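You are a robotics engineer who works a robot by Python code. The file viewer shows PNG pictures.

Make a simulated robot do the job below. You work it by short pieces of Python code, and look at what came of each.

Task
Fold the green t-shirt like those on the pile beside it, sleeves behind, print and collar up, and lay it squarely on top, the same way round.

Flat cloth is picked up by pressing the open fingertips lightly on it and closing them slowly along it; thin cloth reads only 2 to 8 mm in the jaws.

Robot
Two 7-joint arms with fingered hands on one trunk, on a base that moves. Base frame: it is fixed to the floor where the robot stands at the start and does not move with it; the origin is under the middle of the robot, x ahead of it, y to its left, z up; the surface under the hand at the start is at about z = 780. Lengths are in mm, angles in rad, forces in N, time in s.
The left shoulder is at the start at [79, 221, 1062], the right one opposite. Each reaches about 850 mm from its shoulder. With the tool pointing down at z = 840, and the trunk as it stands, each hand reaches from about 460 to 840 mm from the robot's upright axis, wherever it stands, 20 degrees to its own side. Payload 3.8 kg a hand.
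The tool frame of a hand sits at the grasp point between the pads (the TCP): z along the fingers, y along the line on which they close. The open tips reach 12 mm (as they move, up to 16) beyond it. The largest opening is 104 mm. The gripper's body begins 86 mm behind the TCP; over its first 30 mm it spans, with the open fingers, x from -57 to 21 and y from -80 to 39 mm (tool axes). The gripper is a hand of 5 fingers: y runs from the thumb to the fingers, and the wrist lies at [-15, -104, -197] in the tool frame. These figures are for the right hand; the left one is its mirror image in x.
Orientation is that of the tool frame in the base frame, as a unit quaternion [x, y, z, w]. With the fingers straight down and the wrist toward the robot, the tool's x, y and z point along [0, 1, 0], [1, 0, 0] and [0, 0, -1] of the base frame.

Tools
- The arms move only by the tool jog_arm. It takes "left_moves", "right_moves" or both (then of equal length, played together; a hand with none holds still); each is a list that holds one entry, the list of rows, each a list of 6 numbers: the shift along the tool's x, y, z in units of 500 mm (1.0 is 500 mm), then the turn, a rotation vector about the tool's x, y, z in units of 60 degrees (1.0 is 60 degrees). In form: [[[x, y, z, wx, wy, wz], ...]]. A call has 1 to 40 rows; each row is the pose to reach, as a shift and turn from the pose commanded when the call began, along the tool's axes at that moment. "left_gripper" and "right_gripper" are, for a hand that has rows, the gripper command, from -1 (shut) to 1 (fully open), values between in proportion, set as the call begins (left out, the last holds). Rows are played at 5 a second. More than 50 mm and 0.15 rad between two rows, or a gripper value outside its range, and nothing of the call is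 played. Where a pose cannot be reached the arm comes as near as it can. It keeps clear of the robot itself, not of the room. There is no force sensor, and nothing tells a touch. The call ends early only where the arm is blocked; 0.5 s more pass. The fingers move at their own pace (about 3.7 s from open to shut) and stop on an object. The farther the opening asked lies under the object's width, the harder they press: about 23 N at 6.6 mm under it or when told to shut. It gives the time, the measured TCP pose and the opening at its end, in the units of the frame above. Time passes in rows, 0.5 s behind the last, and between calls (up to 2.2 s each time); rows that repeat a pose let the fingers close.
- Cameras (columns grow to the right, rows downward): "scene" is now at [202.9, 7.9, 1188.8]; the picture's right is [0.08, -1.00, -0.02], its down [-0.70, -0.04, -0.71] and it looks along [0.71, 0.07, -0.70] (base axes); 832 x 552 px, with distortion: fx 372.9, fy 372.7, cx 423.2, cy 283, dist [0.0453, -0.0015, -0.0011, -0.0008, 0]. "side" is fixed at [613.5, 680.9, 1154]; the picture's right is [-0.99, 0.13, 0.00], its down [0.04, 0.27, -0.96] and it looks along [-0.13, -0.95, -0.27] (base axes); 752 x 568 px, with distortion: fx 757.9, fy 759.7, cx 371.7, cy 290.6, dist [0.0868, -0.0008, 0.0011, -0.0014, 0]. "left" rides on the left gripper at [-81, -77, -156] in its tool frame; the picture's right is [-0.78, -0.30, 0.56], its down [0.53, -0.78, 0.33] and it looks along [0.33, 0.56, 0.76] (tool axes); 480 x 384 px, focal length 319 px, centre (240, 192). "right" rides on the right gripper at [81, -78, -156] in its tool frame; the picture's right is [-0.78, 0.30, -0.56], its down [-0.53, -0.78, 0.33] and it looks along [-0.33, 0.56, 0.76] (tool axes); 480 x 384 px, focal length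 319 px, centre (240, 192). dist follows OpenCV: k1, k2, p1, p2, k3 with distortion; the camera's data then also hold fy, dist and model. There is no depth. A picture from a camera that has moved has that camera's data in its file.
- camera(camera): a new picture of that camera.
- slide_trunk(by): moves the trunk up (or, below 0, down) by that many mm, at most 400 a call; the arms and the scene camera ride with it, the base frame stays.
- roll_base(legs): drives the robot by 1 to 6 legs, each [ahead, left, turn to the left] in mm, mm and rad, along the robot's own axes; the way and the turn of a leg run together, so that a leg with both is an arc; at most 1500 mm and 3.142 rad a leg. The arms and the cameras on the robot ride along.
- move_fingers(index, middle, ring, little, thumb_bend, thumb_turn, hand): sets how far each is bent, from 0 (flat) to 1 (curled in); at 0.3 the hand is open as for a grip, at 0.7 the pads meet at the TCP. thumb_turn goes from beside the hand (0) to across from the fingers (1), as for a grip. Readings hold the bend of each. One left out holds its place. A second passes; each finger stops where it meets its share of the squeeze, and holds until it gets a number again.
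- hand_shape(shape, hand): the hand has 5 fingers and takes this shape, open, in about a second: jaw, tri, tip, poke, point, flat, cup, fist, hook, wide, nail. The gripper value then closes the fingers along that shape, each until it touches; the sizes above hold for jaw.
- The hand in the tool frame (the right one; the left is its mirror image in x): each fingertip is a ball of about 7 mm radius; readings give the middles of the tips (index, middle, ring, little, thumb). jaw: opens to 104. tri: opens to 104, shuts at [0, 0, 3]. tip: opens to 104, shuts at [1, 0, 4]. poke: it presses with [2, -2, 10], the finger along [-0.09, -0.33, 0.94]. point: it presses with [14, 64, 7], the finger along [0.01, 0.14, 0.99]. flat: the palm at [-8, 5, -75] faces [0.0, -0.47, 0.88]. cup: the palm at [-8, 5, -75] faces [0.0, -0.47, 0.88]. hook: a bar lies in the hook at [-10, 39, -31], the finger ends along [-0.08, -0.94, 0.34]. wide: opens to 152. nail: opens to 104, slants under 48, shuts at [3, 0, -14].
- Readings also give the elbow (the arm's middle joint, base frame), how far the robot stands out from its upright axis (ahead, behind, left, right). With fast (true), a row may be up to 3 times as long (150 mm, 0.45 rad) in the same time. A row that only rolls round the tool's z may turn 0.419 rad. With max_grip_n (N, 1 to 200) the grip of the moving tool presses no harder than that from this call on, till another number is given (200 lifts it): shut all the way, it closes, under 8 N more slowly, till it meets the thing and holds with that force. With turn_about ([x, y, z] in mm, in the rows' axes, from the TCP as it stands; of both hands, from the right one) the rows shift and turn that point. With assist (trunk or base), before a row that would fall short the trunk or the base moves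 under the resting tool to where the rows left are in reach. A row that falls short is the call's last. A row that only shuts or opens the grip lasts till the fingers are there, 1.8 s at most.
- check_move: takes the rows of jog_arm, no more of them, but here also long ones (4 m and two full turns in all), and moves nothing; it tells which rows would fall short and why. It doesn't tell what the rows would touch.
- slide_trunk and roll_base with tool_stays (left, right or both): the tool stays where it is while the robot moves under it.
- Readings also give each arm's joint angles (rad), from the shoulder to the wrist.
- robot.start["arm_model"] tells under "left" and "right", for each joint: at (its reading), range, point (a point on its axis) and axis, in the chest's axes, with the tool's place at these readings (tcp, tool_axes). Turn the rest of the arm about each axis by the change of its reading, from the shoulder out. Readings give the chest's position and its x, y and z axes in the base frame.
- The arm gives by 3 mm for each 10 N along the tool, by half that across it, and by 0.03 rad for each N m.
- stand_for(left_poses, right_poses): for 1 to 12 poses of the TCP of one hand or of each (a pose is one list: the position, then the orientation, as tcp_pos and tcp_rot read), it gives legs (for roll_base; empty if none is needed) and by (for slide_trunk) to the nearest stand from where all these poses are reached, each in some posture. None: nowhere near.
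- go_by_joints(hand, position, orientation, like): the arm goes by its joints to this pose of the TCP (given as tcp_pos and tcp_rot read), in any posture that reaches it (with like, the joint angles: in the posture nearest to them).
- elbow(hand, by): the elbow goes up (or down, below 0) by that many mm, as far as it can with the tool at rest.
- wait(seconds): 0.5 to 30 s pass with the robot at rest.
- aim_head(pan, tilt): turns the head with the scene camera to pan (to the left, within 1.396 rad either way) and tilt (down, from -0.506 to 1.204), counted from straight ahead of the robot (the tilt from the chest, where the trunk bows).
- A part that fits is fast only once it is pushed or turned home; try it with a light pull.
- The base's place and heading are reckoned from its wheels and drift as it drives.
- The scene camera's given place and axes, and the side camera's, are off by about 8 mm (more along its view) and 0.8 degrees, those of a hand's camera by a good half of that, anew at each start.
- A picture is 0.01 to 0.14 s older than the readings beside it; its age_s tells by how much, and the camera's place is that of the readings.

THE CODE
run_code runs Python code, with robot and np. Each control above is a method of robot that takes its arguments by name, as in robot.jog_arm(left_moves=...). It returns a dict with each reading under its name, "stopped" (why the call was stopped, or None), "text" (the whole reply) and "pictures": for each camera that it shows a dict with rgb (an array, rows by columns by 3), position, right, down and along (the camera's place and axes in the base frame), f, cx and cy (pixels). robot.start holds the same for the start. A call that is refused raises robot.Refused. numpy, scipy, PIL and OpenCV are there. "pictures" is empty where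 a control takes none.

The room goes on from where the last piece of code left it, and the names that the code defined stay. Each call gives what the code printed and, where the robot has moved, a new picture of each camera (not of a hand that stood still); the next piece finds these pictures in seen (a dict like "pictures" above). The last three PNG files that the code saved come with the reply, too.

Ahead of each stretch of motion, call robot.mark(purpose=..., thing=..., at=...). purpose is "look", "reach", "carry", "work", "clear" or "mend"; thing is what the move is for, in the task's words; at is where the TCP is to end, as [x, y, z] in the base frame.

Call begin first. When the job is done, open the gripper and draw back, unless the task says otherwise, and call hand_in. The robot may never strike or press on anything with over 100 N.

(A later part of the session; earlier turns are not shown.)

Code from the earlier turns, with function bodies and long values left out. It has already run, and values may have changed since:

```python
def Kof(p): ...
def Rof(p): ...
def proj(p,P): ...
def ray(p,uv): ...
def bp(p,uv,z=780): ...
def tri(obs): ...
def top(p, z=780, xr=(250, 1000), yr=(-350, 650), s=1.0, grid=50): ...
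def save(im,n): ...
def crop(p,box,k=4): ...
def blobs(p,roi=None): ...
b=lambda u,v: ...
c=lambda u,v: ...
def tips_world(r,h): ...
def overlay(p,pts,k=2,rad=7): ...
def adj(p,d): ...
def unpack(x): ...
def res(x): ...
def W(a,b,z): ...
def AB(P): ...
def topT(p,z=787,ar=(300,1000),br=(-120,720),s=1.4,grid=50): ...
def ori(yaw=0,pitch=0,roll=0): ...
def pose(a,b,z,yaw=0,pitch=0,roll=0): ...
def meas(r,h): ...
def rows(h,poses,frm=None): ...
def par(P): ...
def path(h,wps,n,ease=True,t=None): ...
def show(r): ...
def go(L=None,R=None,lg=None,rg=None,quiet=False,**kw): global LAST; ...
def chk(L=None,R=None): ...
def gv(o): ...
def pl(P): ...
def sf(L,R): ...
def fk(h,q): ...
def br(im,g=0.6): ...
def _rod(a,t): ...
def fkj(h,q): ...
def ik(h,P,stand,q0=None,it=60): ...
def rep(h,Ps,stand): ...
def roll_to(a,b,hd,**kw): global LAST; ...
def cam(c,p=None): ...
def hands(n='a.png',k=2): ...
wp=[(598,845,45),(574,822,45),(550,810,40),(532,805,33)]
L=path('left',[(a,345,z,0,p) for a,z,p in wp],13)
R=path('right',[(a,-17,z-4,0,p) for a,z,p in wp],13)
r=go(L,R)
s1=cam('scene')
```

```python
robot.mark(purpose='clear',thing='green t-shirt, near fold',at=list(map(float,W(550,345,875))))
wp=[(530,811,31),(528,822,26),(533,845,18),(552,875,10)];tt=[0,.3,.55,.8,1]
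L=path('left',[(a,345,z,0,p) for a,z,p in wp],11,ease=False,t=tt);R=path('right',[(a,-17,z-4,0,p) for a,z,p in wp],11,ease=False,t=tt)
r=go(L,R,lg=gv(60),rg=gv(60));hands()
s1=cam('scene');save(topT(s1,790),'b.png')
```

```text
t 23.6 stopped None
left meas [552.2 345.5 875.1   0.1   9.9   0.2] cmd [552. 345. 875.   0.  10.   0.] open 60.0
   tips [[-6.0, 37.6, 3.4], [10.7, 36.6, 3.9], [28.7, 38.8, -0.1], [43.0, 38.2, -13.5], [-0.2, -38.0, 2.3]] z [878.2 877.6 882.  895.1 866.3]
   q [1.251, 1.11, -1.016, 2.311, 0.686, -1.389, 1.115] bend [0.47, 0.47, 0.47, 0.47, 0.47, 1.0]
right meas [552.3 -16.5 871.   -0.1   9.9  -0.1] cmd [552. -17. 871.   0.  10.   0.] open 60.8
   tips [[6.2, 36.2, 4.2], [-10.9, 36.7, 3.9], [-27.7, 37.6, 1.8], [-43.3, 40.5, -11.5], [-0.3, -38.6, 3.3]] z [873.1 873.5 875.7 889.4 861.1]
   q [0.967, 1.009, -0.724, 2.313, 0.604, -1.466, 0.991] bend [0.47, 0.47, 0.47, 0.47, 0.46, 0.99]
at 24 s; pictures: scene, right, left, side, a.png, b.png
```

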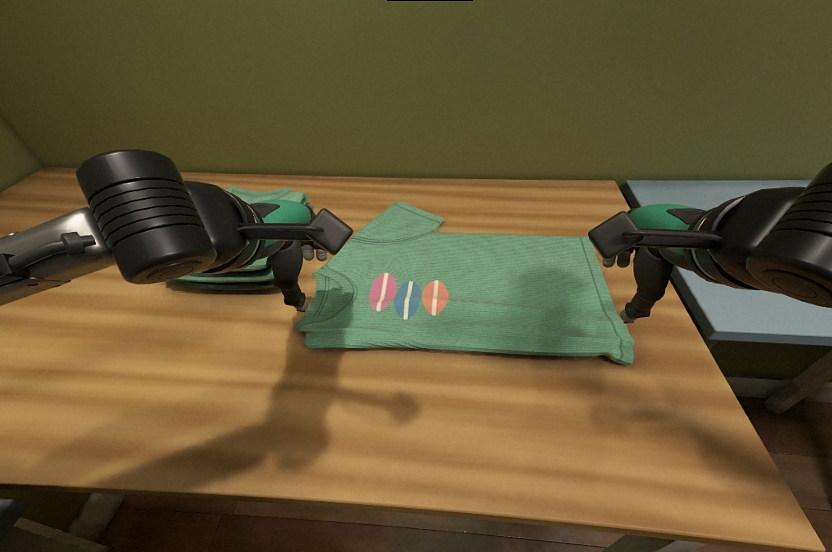

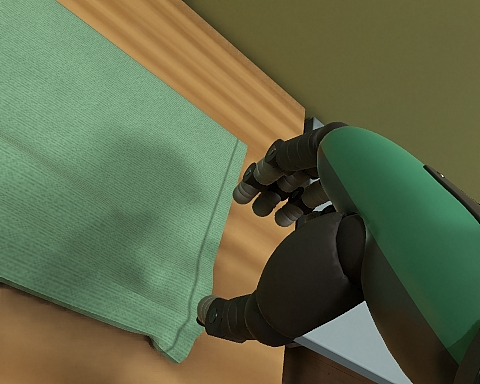

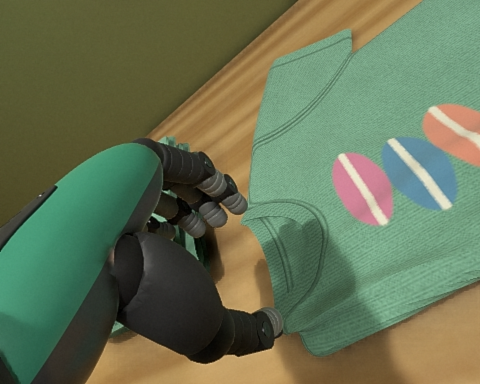

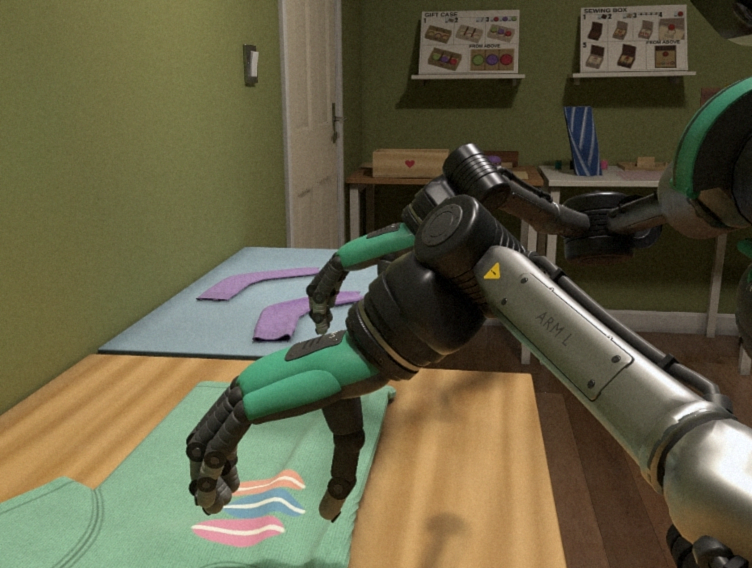

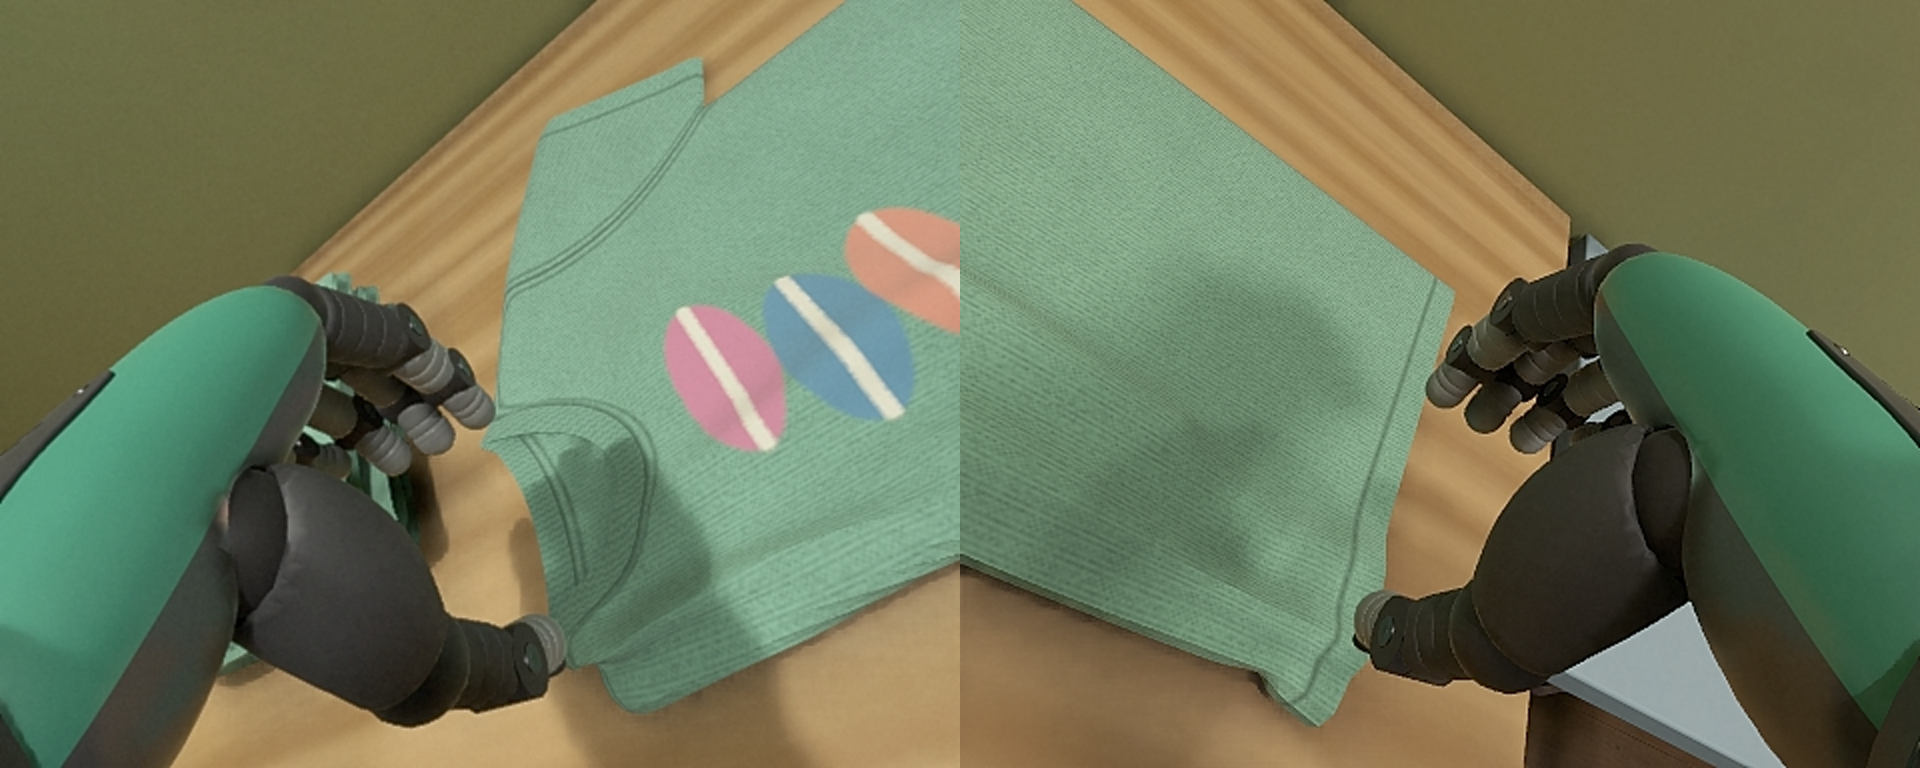

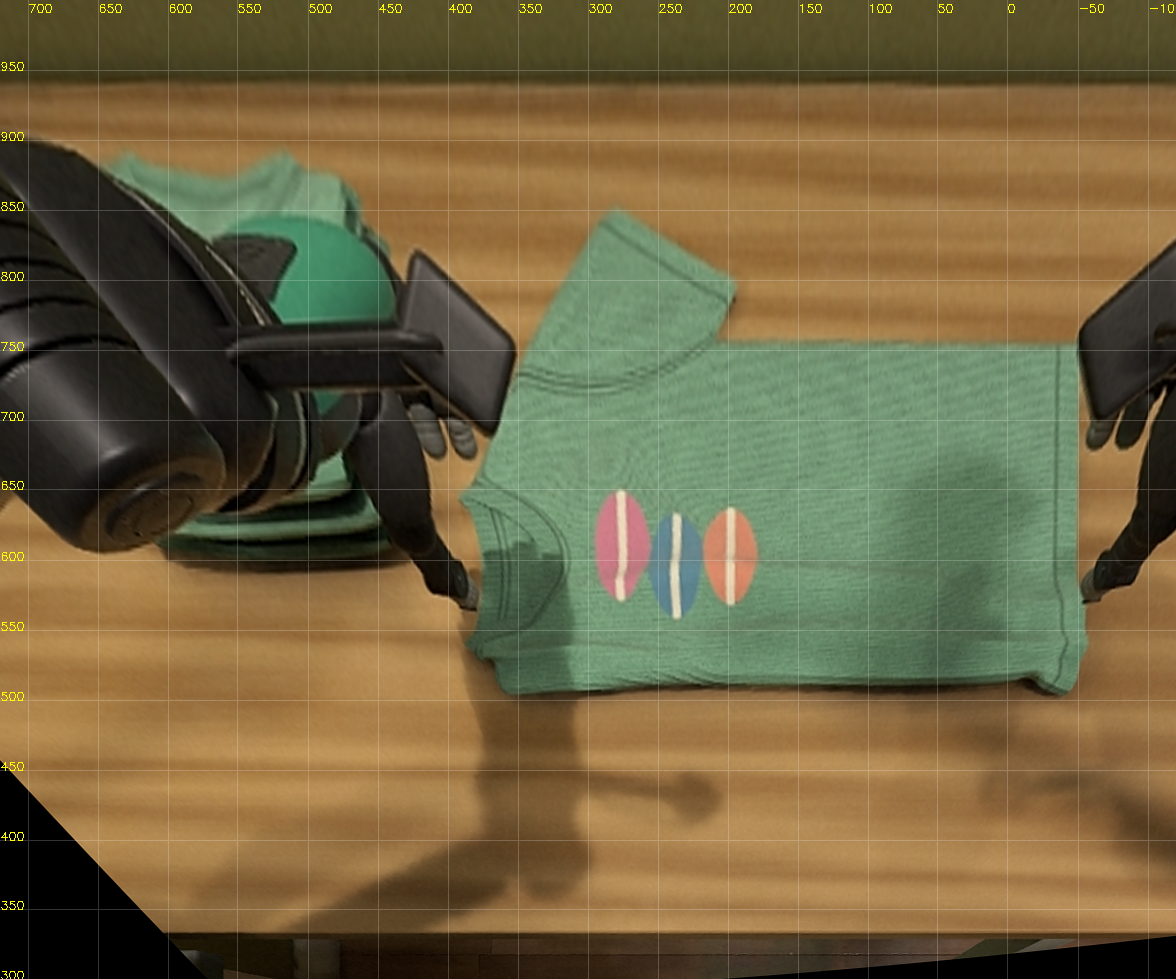

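```python
s1,d1,l1,r1=cam('scene'),cam('side'),cam('left'),cam('right')
for n,o in dict(p1=[(s1,(385.5,273)),(l1,(340.5,155)),(d1,(193,526.5))],p2=[(s1,(379,310)),(l1,(385,224)),(d1,(284,526))],b1=[(s1,(409.5,281.5)),(l1,(390,139.5))],b2=[(s1,(406,319.5)),(l1,(448,208)),(d1,(304,512))],o1=[(s1,(436,280)),(l1,(431,107.5))],o2=[(s1,(434,314.5)),(d1,(303,483))]).items():
    X,e=tri(o);print(n,AB(X),e)
save(br(crop(s1,(280,190,660,380),4),.9),'a.png');save(crop(d1,(150,370,420,568),4),'b.png')
```

```text
p1 [641.669 275.701 796.241] [0.2, 0.2, 0.1]
p2 [564.045 273.719 800.272] [1.2, 1.5, 0.8]
b1 [629.477 237.728 792.655] [0.3, 0.3]
b2 [556.922 236.087 790.97 ] [1.1, 1.3, 0.4]
o1 [641.069 198.767 785.752] [0.3, 0.3]
o2 [565.516 196.891 795.47 ] [1.1, 1.1]
at 24 s; pictures: a.png, b.png
```

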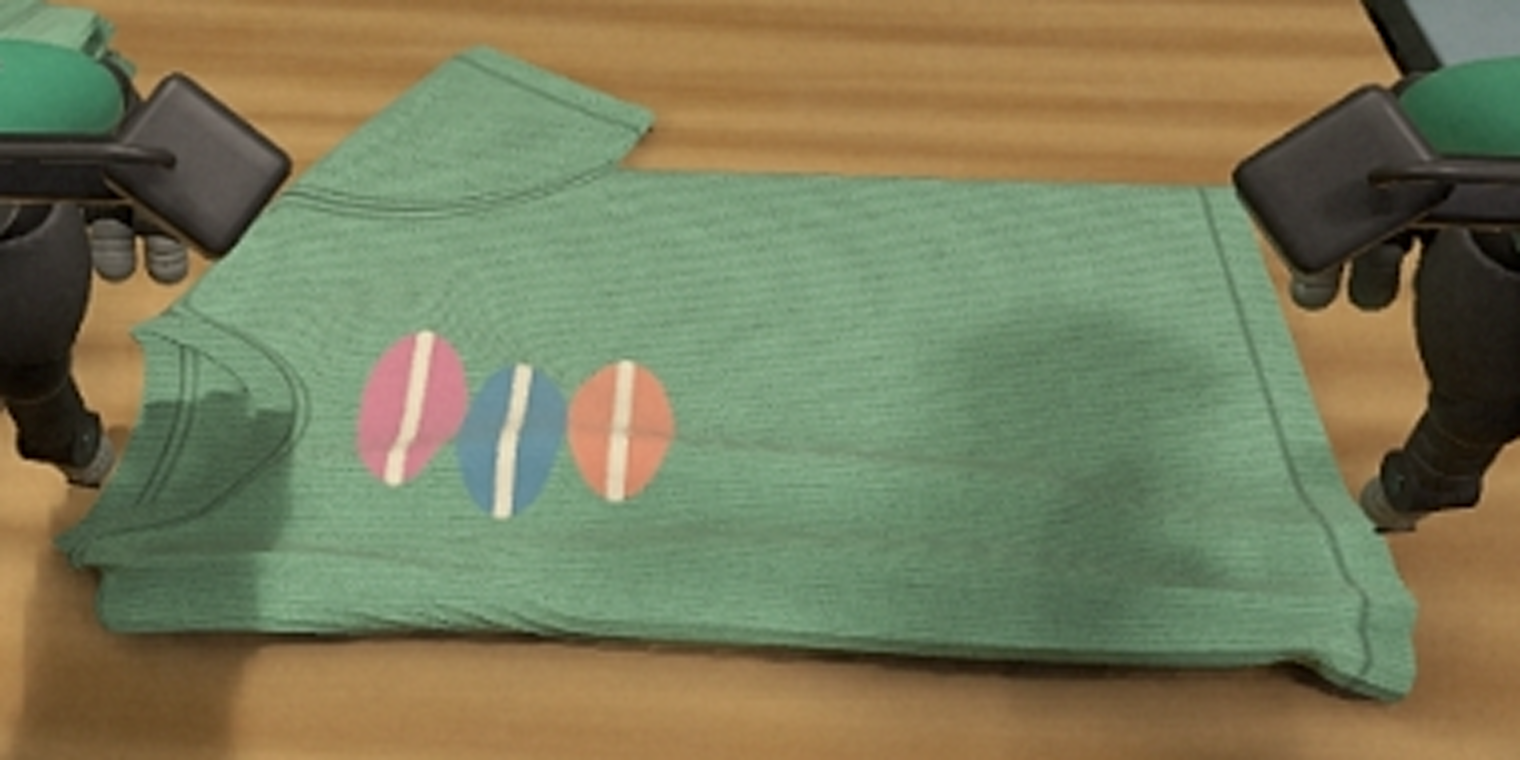

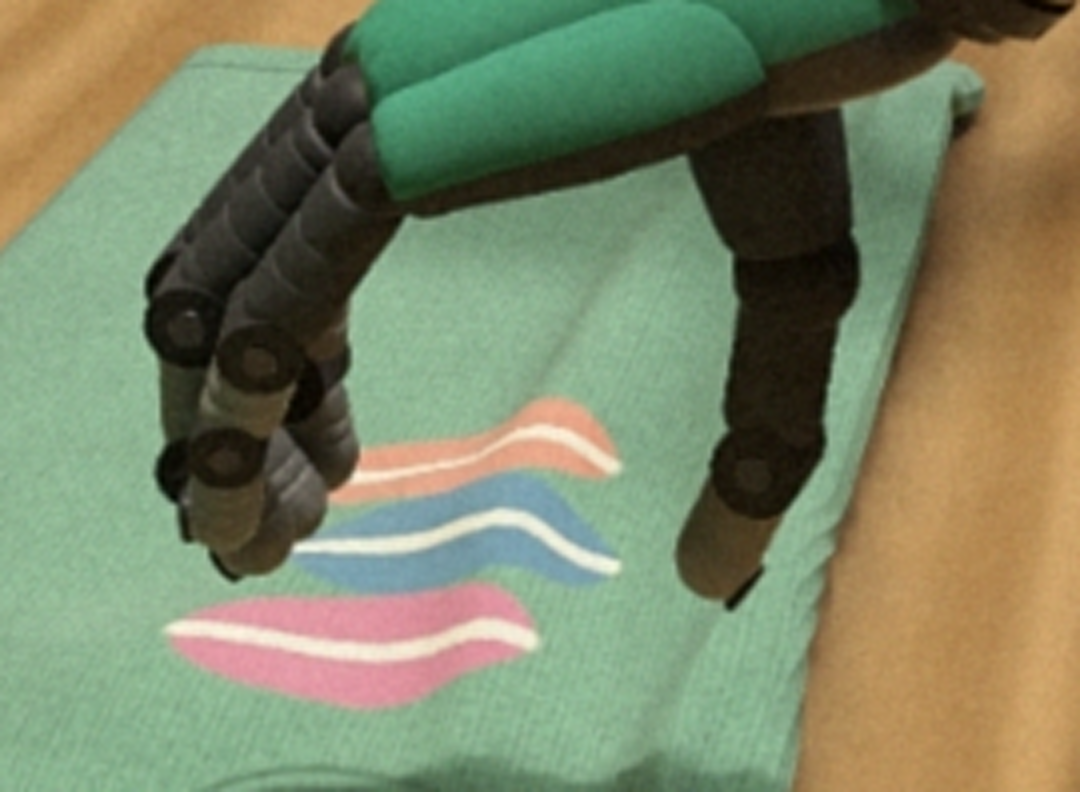

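```python
robot.mark(purpose='reach',thing='green t-shirt, far fold line at shoulder and hem',at=list(map(float,W(684,334,793))))
L=path('left',[(630,339,865,0,4),(680,334,822,0,.8),(684,334,797,0,.8)],11)+[pose(684,334,794,0,.8)]
R=path('right',[(630,-18,861,0,4),(680,-19,818,0,.8),(683,-19,793,0,.8)],11)+[pose(683,-19,790,0,.8)]
r=go(L,R);hands()
```

```text
t 26.5 stopped None
left meas [684.  334.2 797.3   0.    0.8  -0.1] cmd [684.  334.  794.    0.    0.8   0. ] open 60.0
   tips [[-6.0, 37.6, 3.4], [10.7, 36.6, 3.9], [28.7, 38.8, -0.1], [43.0, 38.2, -13.5], [-0.2, -38.0, 2.3]] z [794.4 793.9 797.9 811.3 794.5]
   q [1.316, 0.719, -1.103, 1.609, 0.731, -1.232, 0.831] bend [0.47, 0.47, 0.47, 0.47, 0.47, 1.0]
right meas [682.9 -18.7 791.9   0.    1.   -0. ] cmd [683.  -19.  790.    0.    0.8   0. ] open 60.8
   tips [[6.2, 36.2, 4.2], [-11.7, 38.2, 3.8], [-27.7, 37.6, 1.8], [-43.3, 40.5, -11.5], [-0.3, -38.6, 3.3]] z [788.3 788.8 790.8 804.1 787.9]
   q [1.129, 0.668, -0.852, 1.618, 0.627, -1.293, 0.698] bend [0.47, 0.46, 0.47, 0.47, 0.47, 0.99]
at 26 s; pictures: scene, right, left, side, a.png
```

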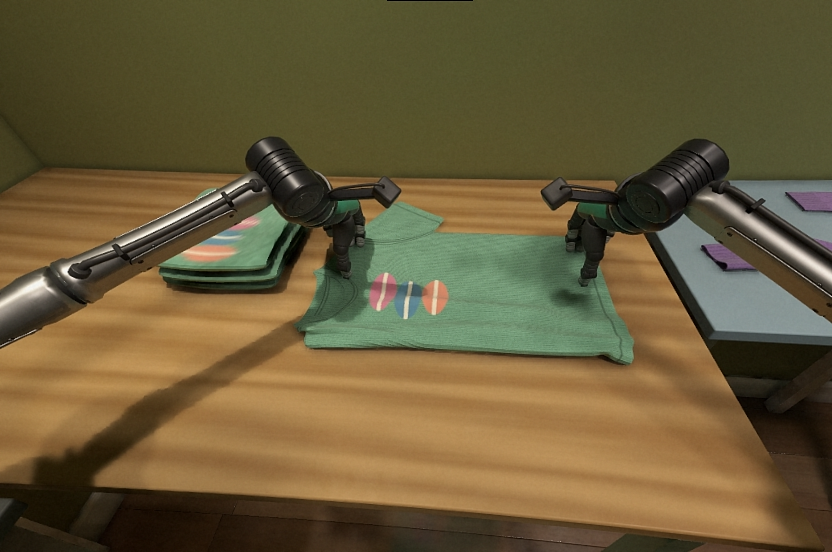

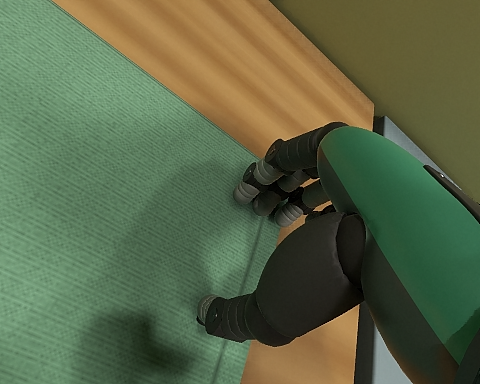

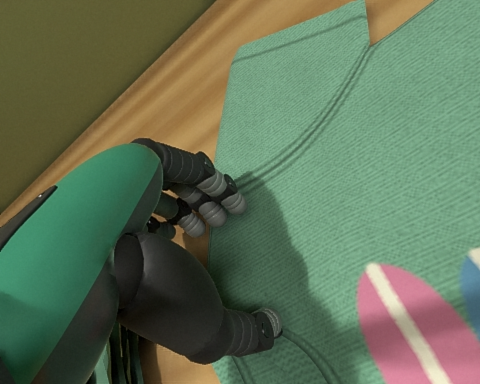

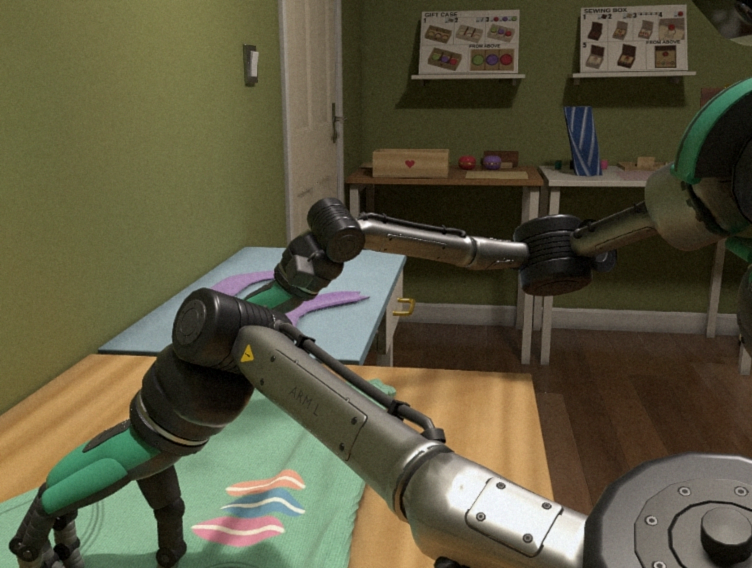

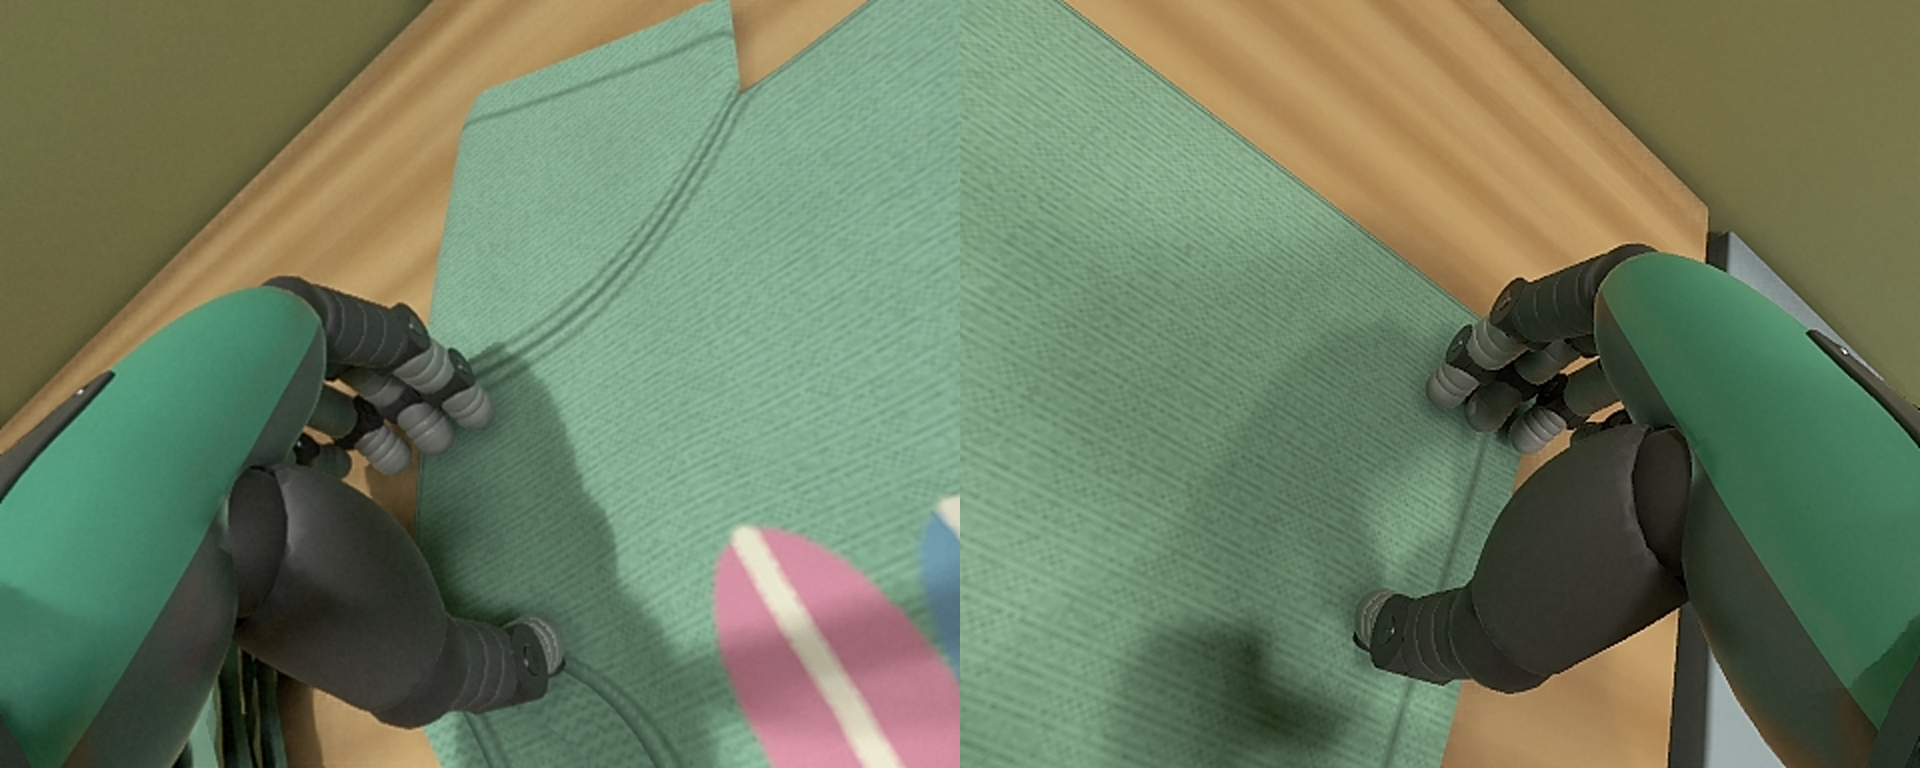

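```python
robot.mark(purpose='work',thing='green t-shirt, pinch the far fold line',at=list(map(float,W(684,334,794))))
r=go([pose(684,334,794,0,.8)]*10,[pose(683,-19,789,0,.8)]*10,lg=-1,rg=-1);hands()
s1=cam('scene');save(topT(s1,790),'b.png')
```

```text
t 29.0 stopped None
left meas [683.2 333.8 798.5   0.    0.8  -0.1] cmd [684.  334.  794.    0.    0.8   0. ] open 0.0
   tips [[-6.8, 5.6, 3.9], [10.6, 4.4, 5.1], [27.5, 0.2, -0.1], [43.5, 2.0, -11.5], [0.0, -14.3, 5.2]] z [794.7 793.5 798.6 810.  793.1]
   q [1.318, 0.719, -1.101, 1.609, 0.735, -1.236, 0.829] bend [0.7, 0.7, 0.72, 0.72, 0.7, 1.0]
right meas [682.5 -18.4 792.9   0.    1.   -0. ] cmd [683.  -19.  789.    0.    0.8   0. ] open 0.0
   tips [[7.1, 5.1, 5.9], [-11.3, 4.8, 3.6], [-28.7, -0.3, 1.3], [-42.7, 2.2, -11.8], [0.0, -12.5, 3.5]] z [787.1 789.4 791.6 804.8 789.2]
   q [1.129, 0.668, -0.852, 1.618, 0.627, -1.295, 0.698] bend [0.7, 0.7, 0.72, 0.72, 0.7, 1.0]
at 30 s; pictures: scene, right, left, side, a.png, b.png
```

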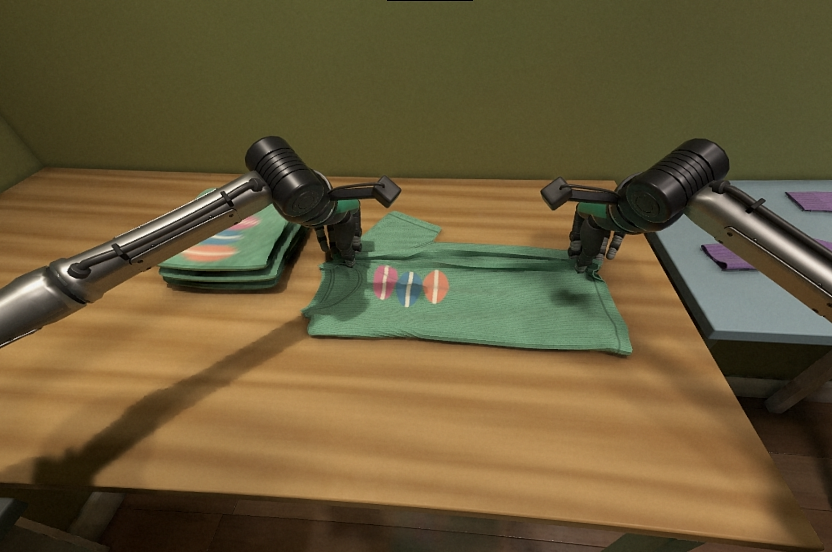

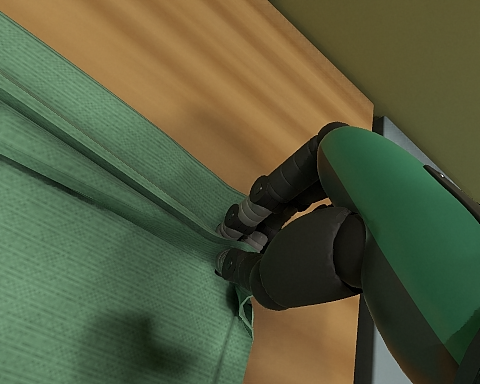

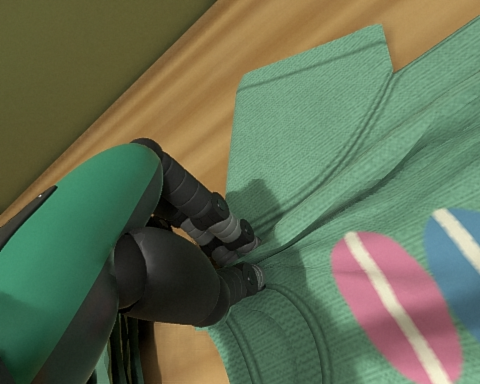

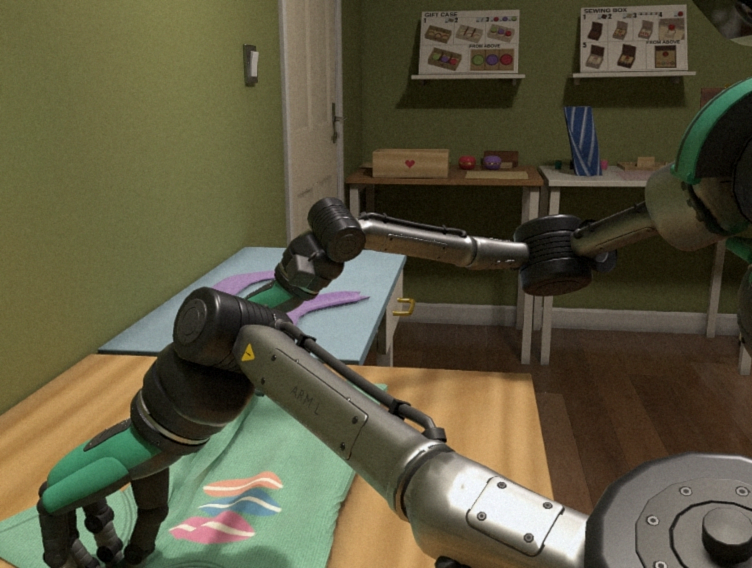

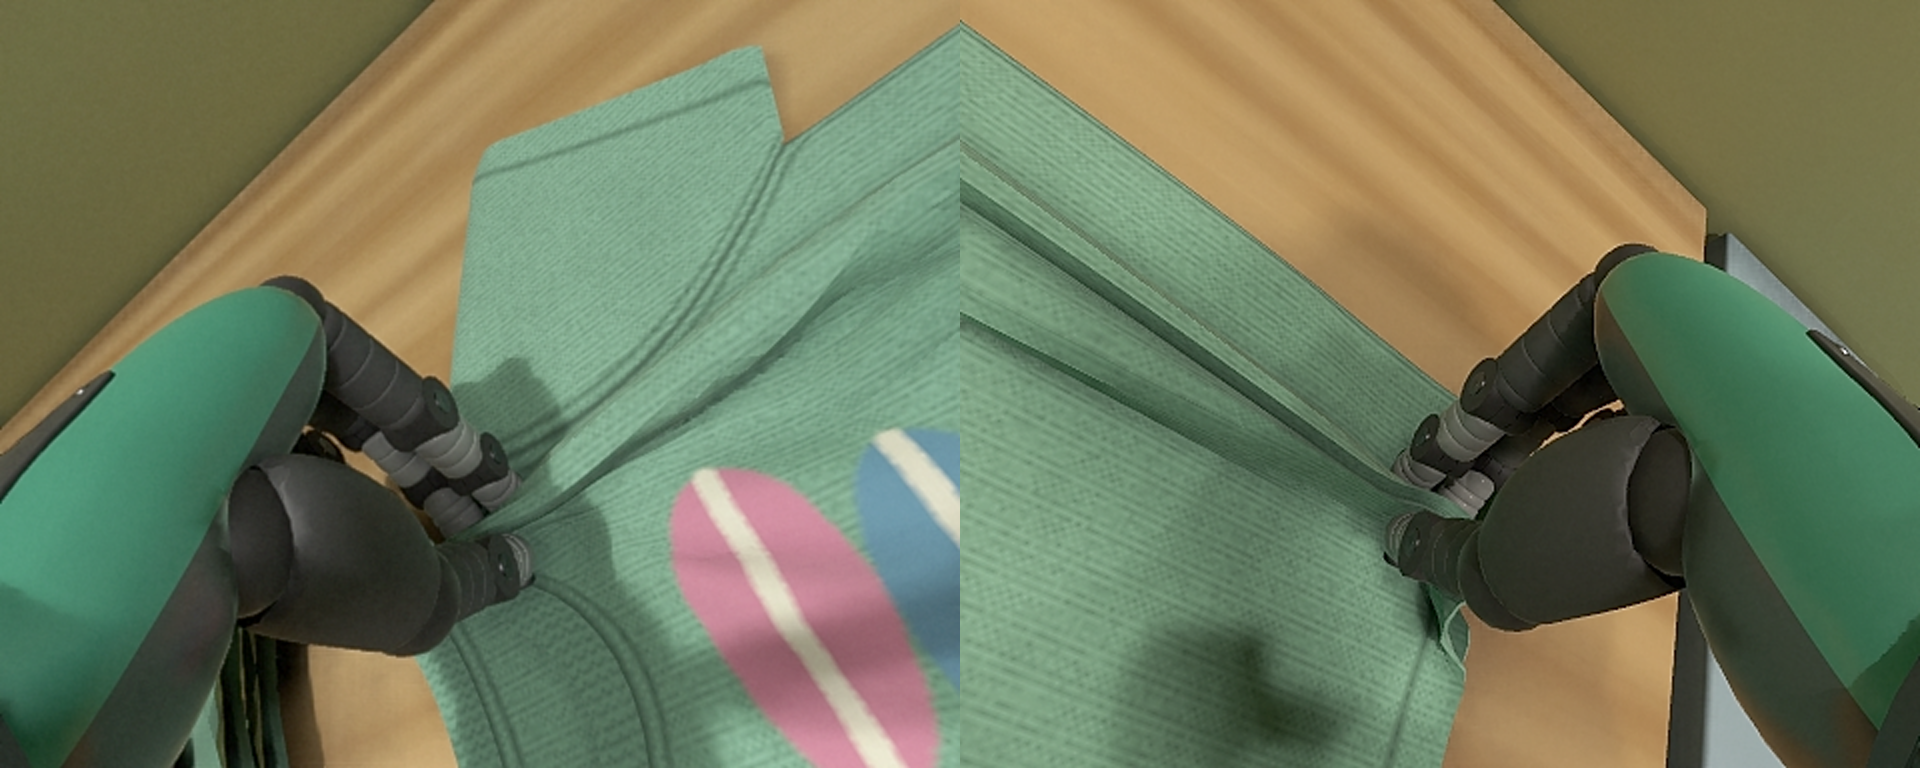

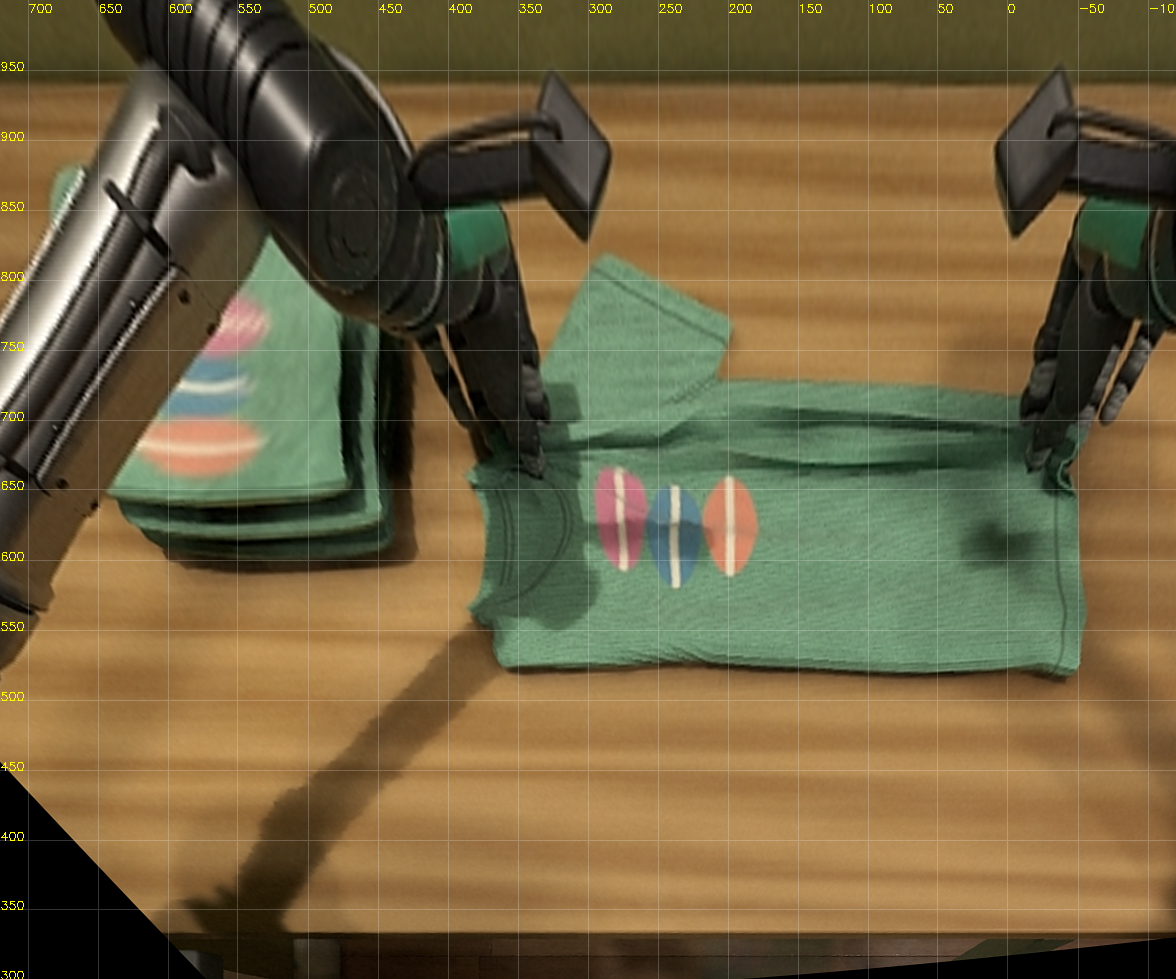

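```python
robot.mark(purpose='work',thing='green t-shirt, fold the far side behind',at=list(map(float,W(522,336,945))))
wp=[(672,820,0),(625,878,-5),(570,922,-11),(522,945,-16)]
L=path('left',[(a,336,z,0,p) for a,z,p in wp],14);R=path('right',[(a,-21,z-5,0,p) for a,z,p in wp],14)
wp2=[(545,925,-28),(590,878,-38),(630,826,-42),(666,806,-32)]
c_=chk(L+[pose(a,336,z,0,p) for a,z,p in wp2],R+[pose(a,-21,z-5,0,p) for a,z,p in wp2])
if 'every row' in c_['text']:
    r=go(L,R);hands()
```

```text
every row is in reach
left fingertips at the last pose, as now bent (base frame): [[729.0, 147.0, 800.0], [734.0, 164.0, 801.0], [737.0, 180.0, 806.0], [749.0, 192.0, 815.0], [719.0, 157.0, 809.0]]
right fingertips at the last pose, as now bent (base frame): [[641.0, -186.0, 795.0], [637.0, -202.0, 796.0], [629.0, -219.0, 801.0], [635.0, -235.0, 811.0], [628.0, -189.0, 804.0]]
t 33.4 stopped None
left meas [522.2 336.7 944.2   0.1 -16.2   0. ] cmd [522. 336. 945.   0. -16.   0.] open 0.0
   tips [[-6.5, 4.3, 4.9], [12.8, 2.0, 4.0], [27.5, 0.2, -0.1], [43.5, 2.0, -11.5], [0.0, -12.4, 3.6]] z [938.3 939.8 944.2 954.7 944.2]
   q [1.506, 0.878, -0.909, 2.019, 1.239, -1.84, 0.958] bend [0.69, 0.71, 0.72, 0.72, 0.69, 1.0]
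right meas [522.  -21.  939.9  -0.1 -16.1  -0.2] cmd [522. -21. 940.   0. -16.   0.] open 0.0
   tips [[7.1, 5.1, 5.9], [-9.6, 3.6, 2.7], [-27.6, -1.5, 0.9], [-42.1, 2.0, -11.1], [-0.1, -9.4, 2.2]] z [932.8 936.3 939.5 950.1 940.4]
   q [1.463, 0.915, -0.869, 2.033, 1.229, -1.833, 0.923] bend [0.69, 0.71, 0.72, 0.72, 0.69, 1.0]
at 34 s; pictures: scene, right, left, side, a.png
```

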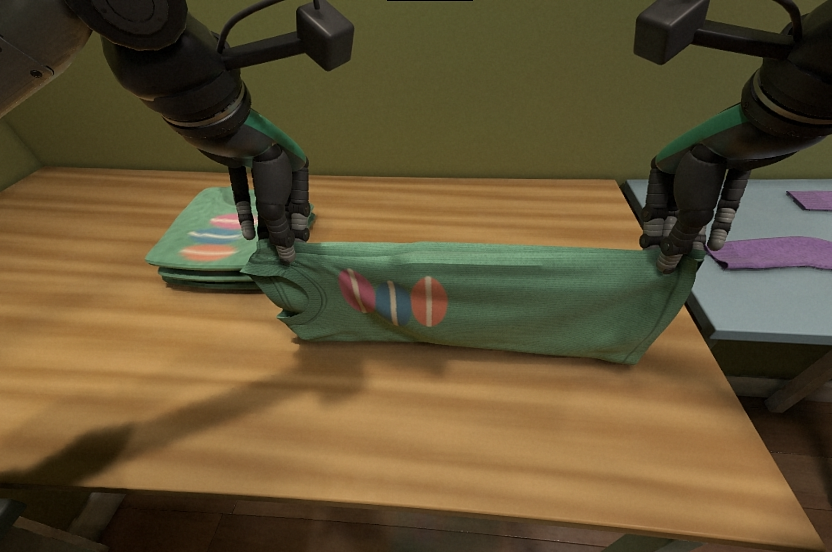

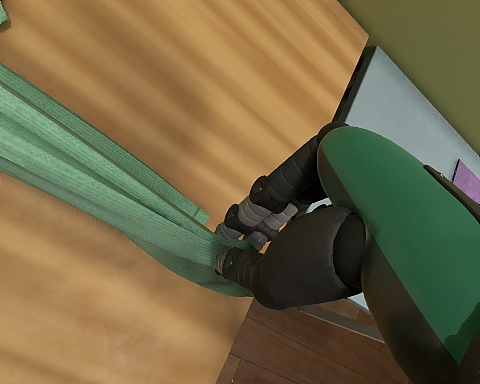

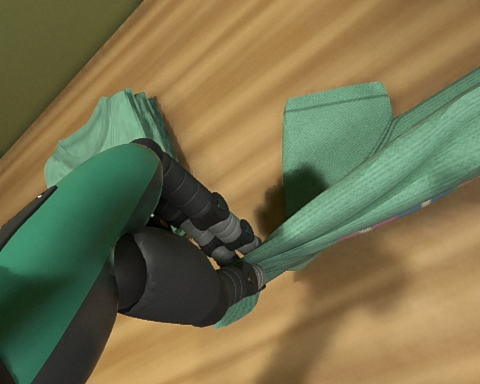

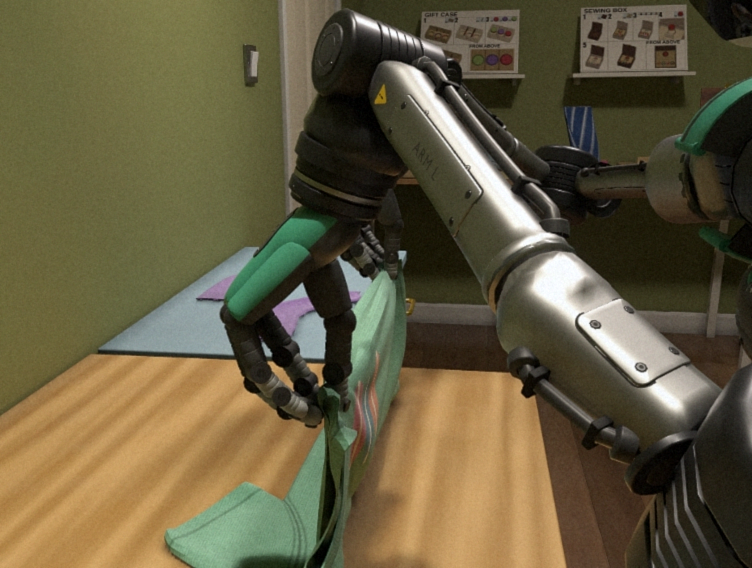

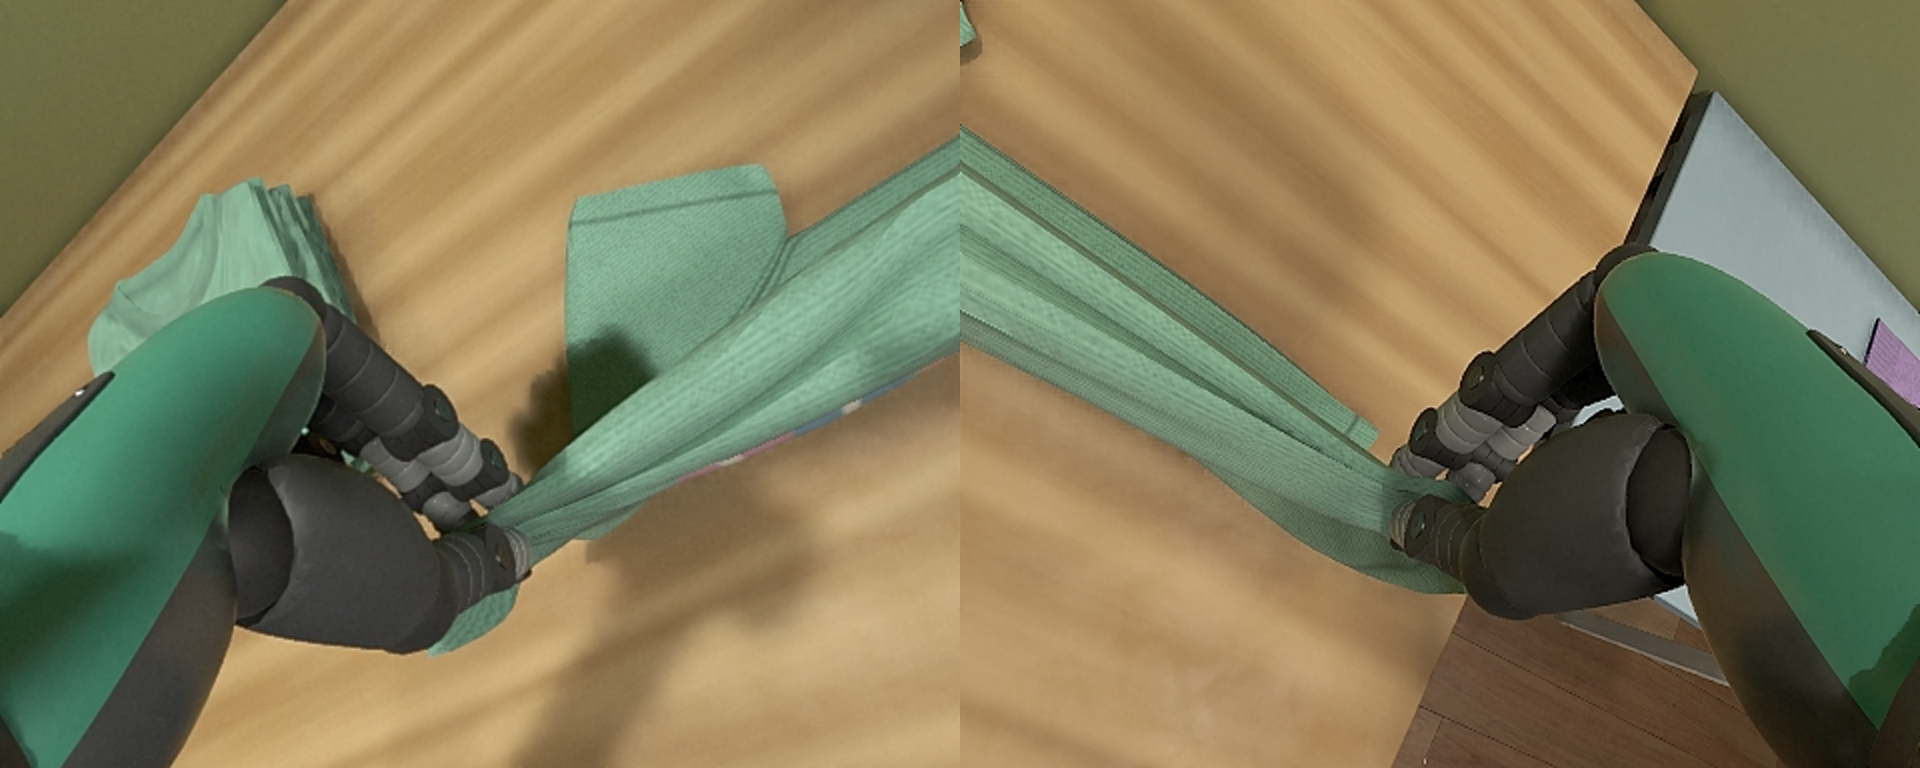

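```python
s1,d1,l1,r1=cam('scene'),cam('side'),cam('left'),cam('right')
print('near sleeve tip, low corner, armpit',AB(bp(l1,[(288,99),(381,82),(393,119)],786)))
print('hem flap',AB(bp(r1,[(209,214),(100,135),(0,62)],786)))
print('side',AB(bp(d1,[(165,534),(246,482),(284,500)],788)))
print('bottom',AB(bp(s1,[(300,339),(440,347),(636,363)],786)))
save(br(crop(d1,(150,230,450,568),3),.7),'a.png')
```

```text
near sleeve tip, low corner, armpit [[668.511 280.762 786.   ]
 [621.368 198.726 786.   ]
 [583.424 210.152 786.   ]]
hem flap [[566.615 -48.843 786.   ]
 [575.972  85.336 786.   ]
 [583.118 182.433 786.   ]]
side [[666.034 276.469 788.   ]
 [623.809 187.221 788.   ]
 [580.163 213.948 788.   ]]
bottom [[518.601 372.087 786.   ]
 [516.641 186.546 786.   ]
 [508.792 -50.662 786.   ]]
at 34 s; pictures: a.png
```

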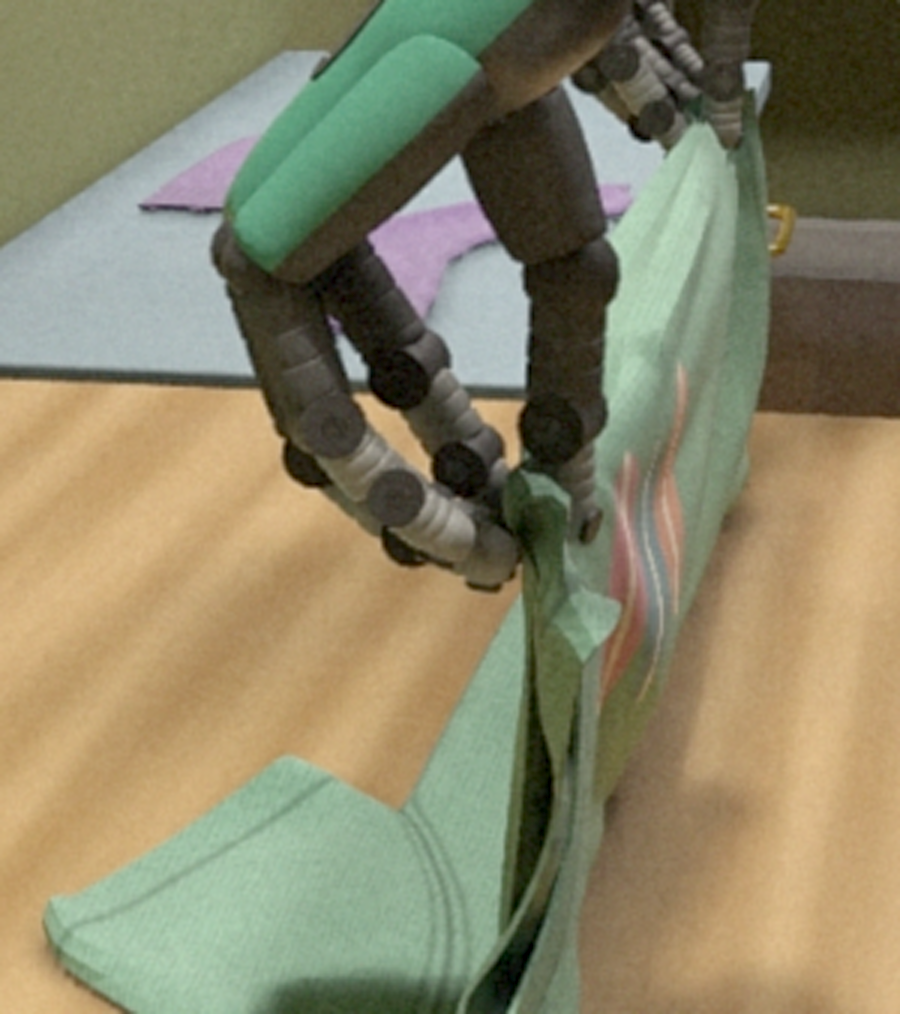

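```python
wp=[(548,926,-24),(588,880,-32),(624,832,-36),(648,813,-34),(668,805,-29)]
fr=[0.15,0.45,0.75,0.9,1]
L=path('left',[(a+4*f,336,z,-2*f,p) for (a,z,p),f in zip(wp,fr)],20);R=path('right',[(a-10*f,-21,z-5,-2*f,p) for (a,z,p),f in zip(wp,fr)],20)
r=go(L,R);hands()
s1=cam('scene');save(topT(s1,795),'b.png')
```

```text
t 38.5 stopped None
left meas [671.8 336.1 804.6  -2.  -29.2  -0.1] cmd [672. 336. 805.  -2. -29.   0.] open 0.0
   tips [[-5.9, 3.2, 4.1], [12.8, 2.0, 4.0], [27.5, 0.2, -0.1], [43.5, 2.0, -11.5], [0.0, -12.4, 3.6]] z [799.5 800.1 804.5 813.6 807.5]
   q [1.539, 0.445, -1.147, 1.033, 1.14, -1.569, 0.475] bend [0.69, 0.71, 0.72, 0.72, 0.69, 1.0]
right meas [658.2 -20.1 799.8  -1.8 -28.9   0.1] cmd [658. -21. 800.  -2. -29.   0.] open 0.0
   tips [[7.1, 5.1, 5.9], [-9.6, 3.6, 2.7], [-27.6, -1.5, 0.9], [-42.1, 2.0, -11.1], [-0.1, -9.4, 2.2]] z [792.2 795.7 799.7 808.5 802.4]
   q [1.489, 0.524, -1.114, 1.154, 1.117, -1.588, 0.565] bend [0.68, 0.71, 0.72, 0.72, 0.7, 1.0]
at 39 s; pictures: scene, right, left, side, a.png, b.png
```

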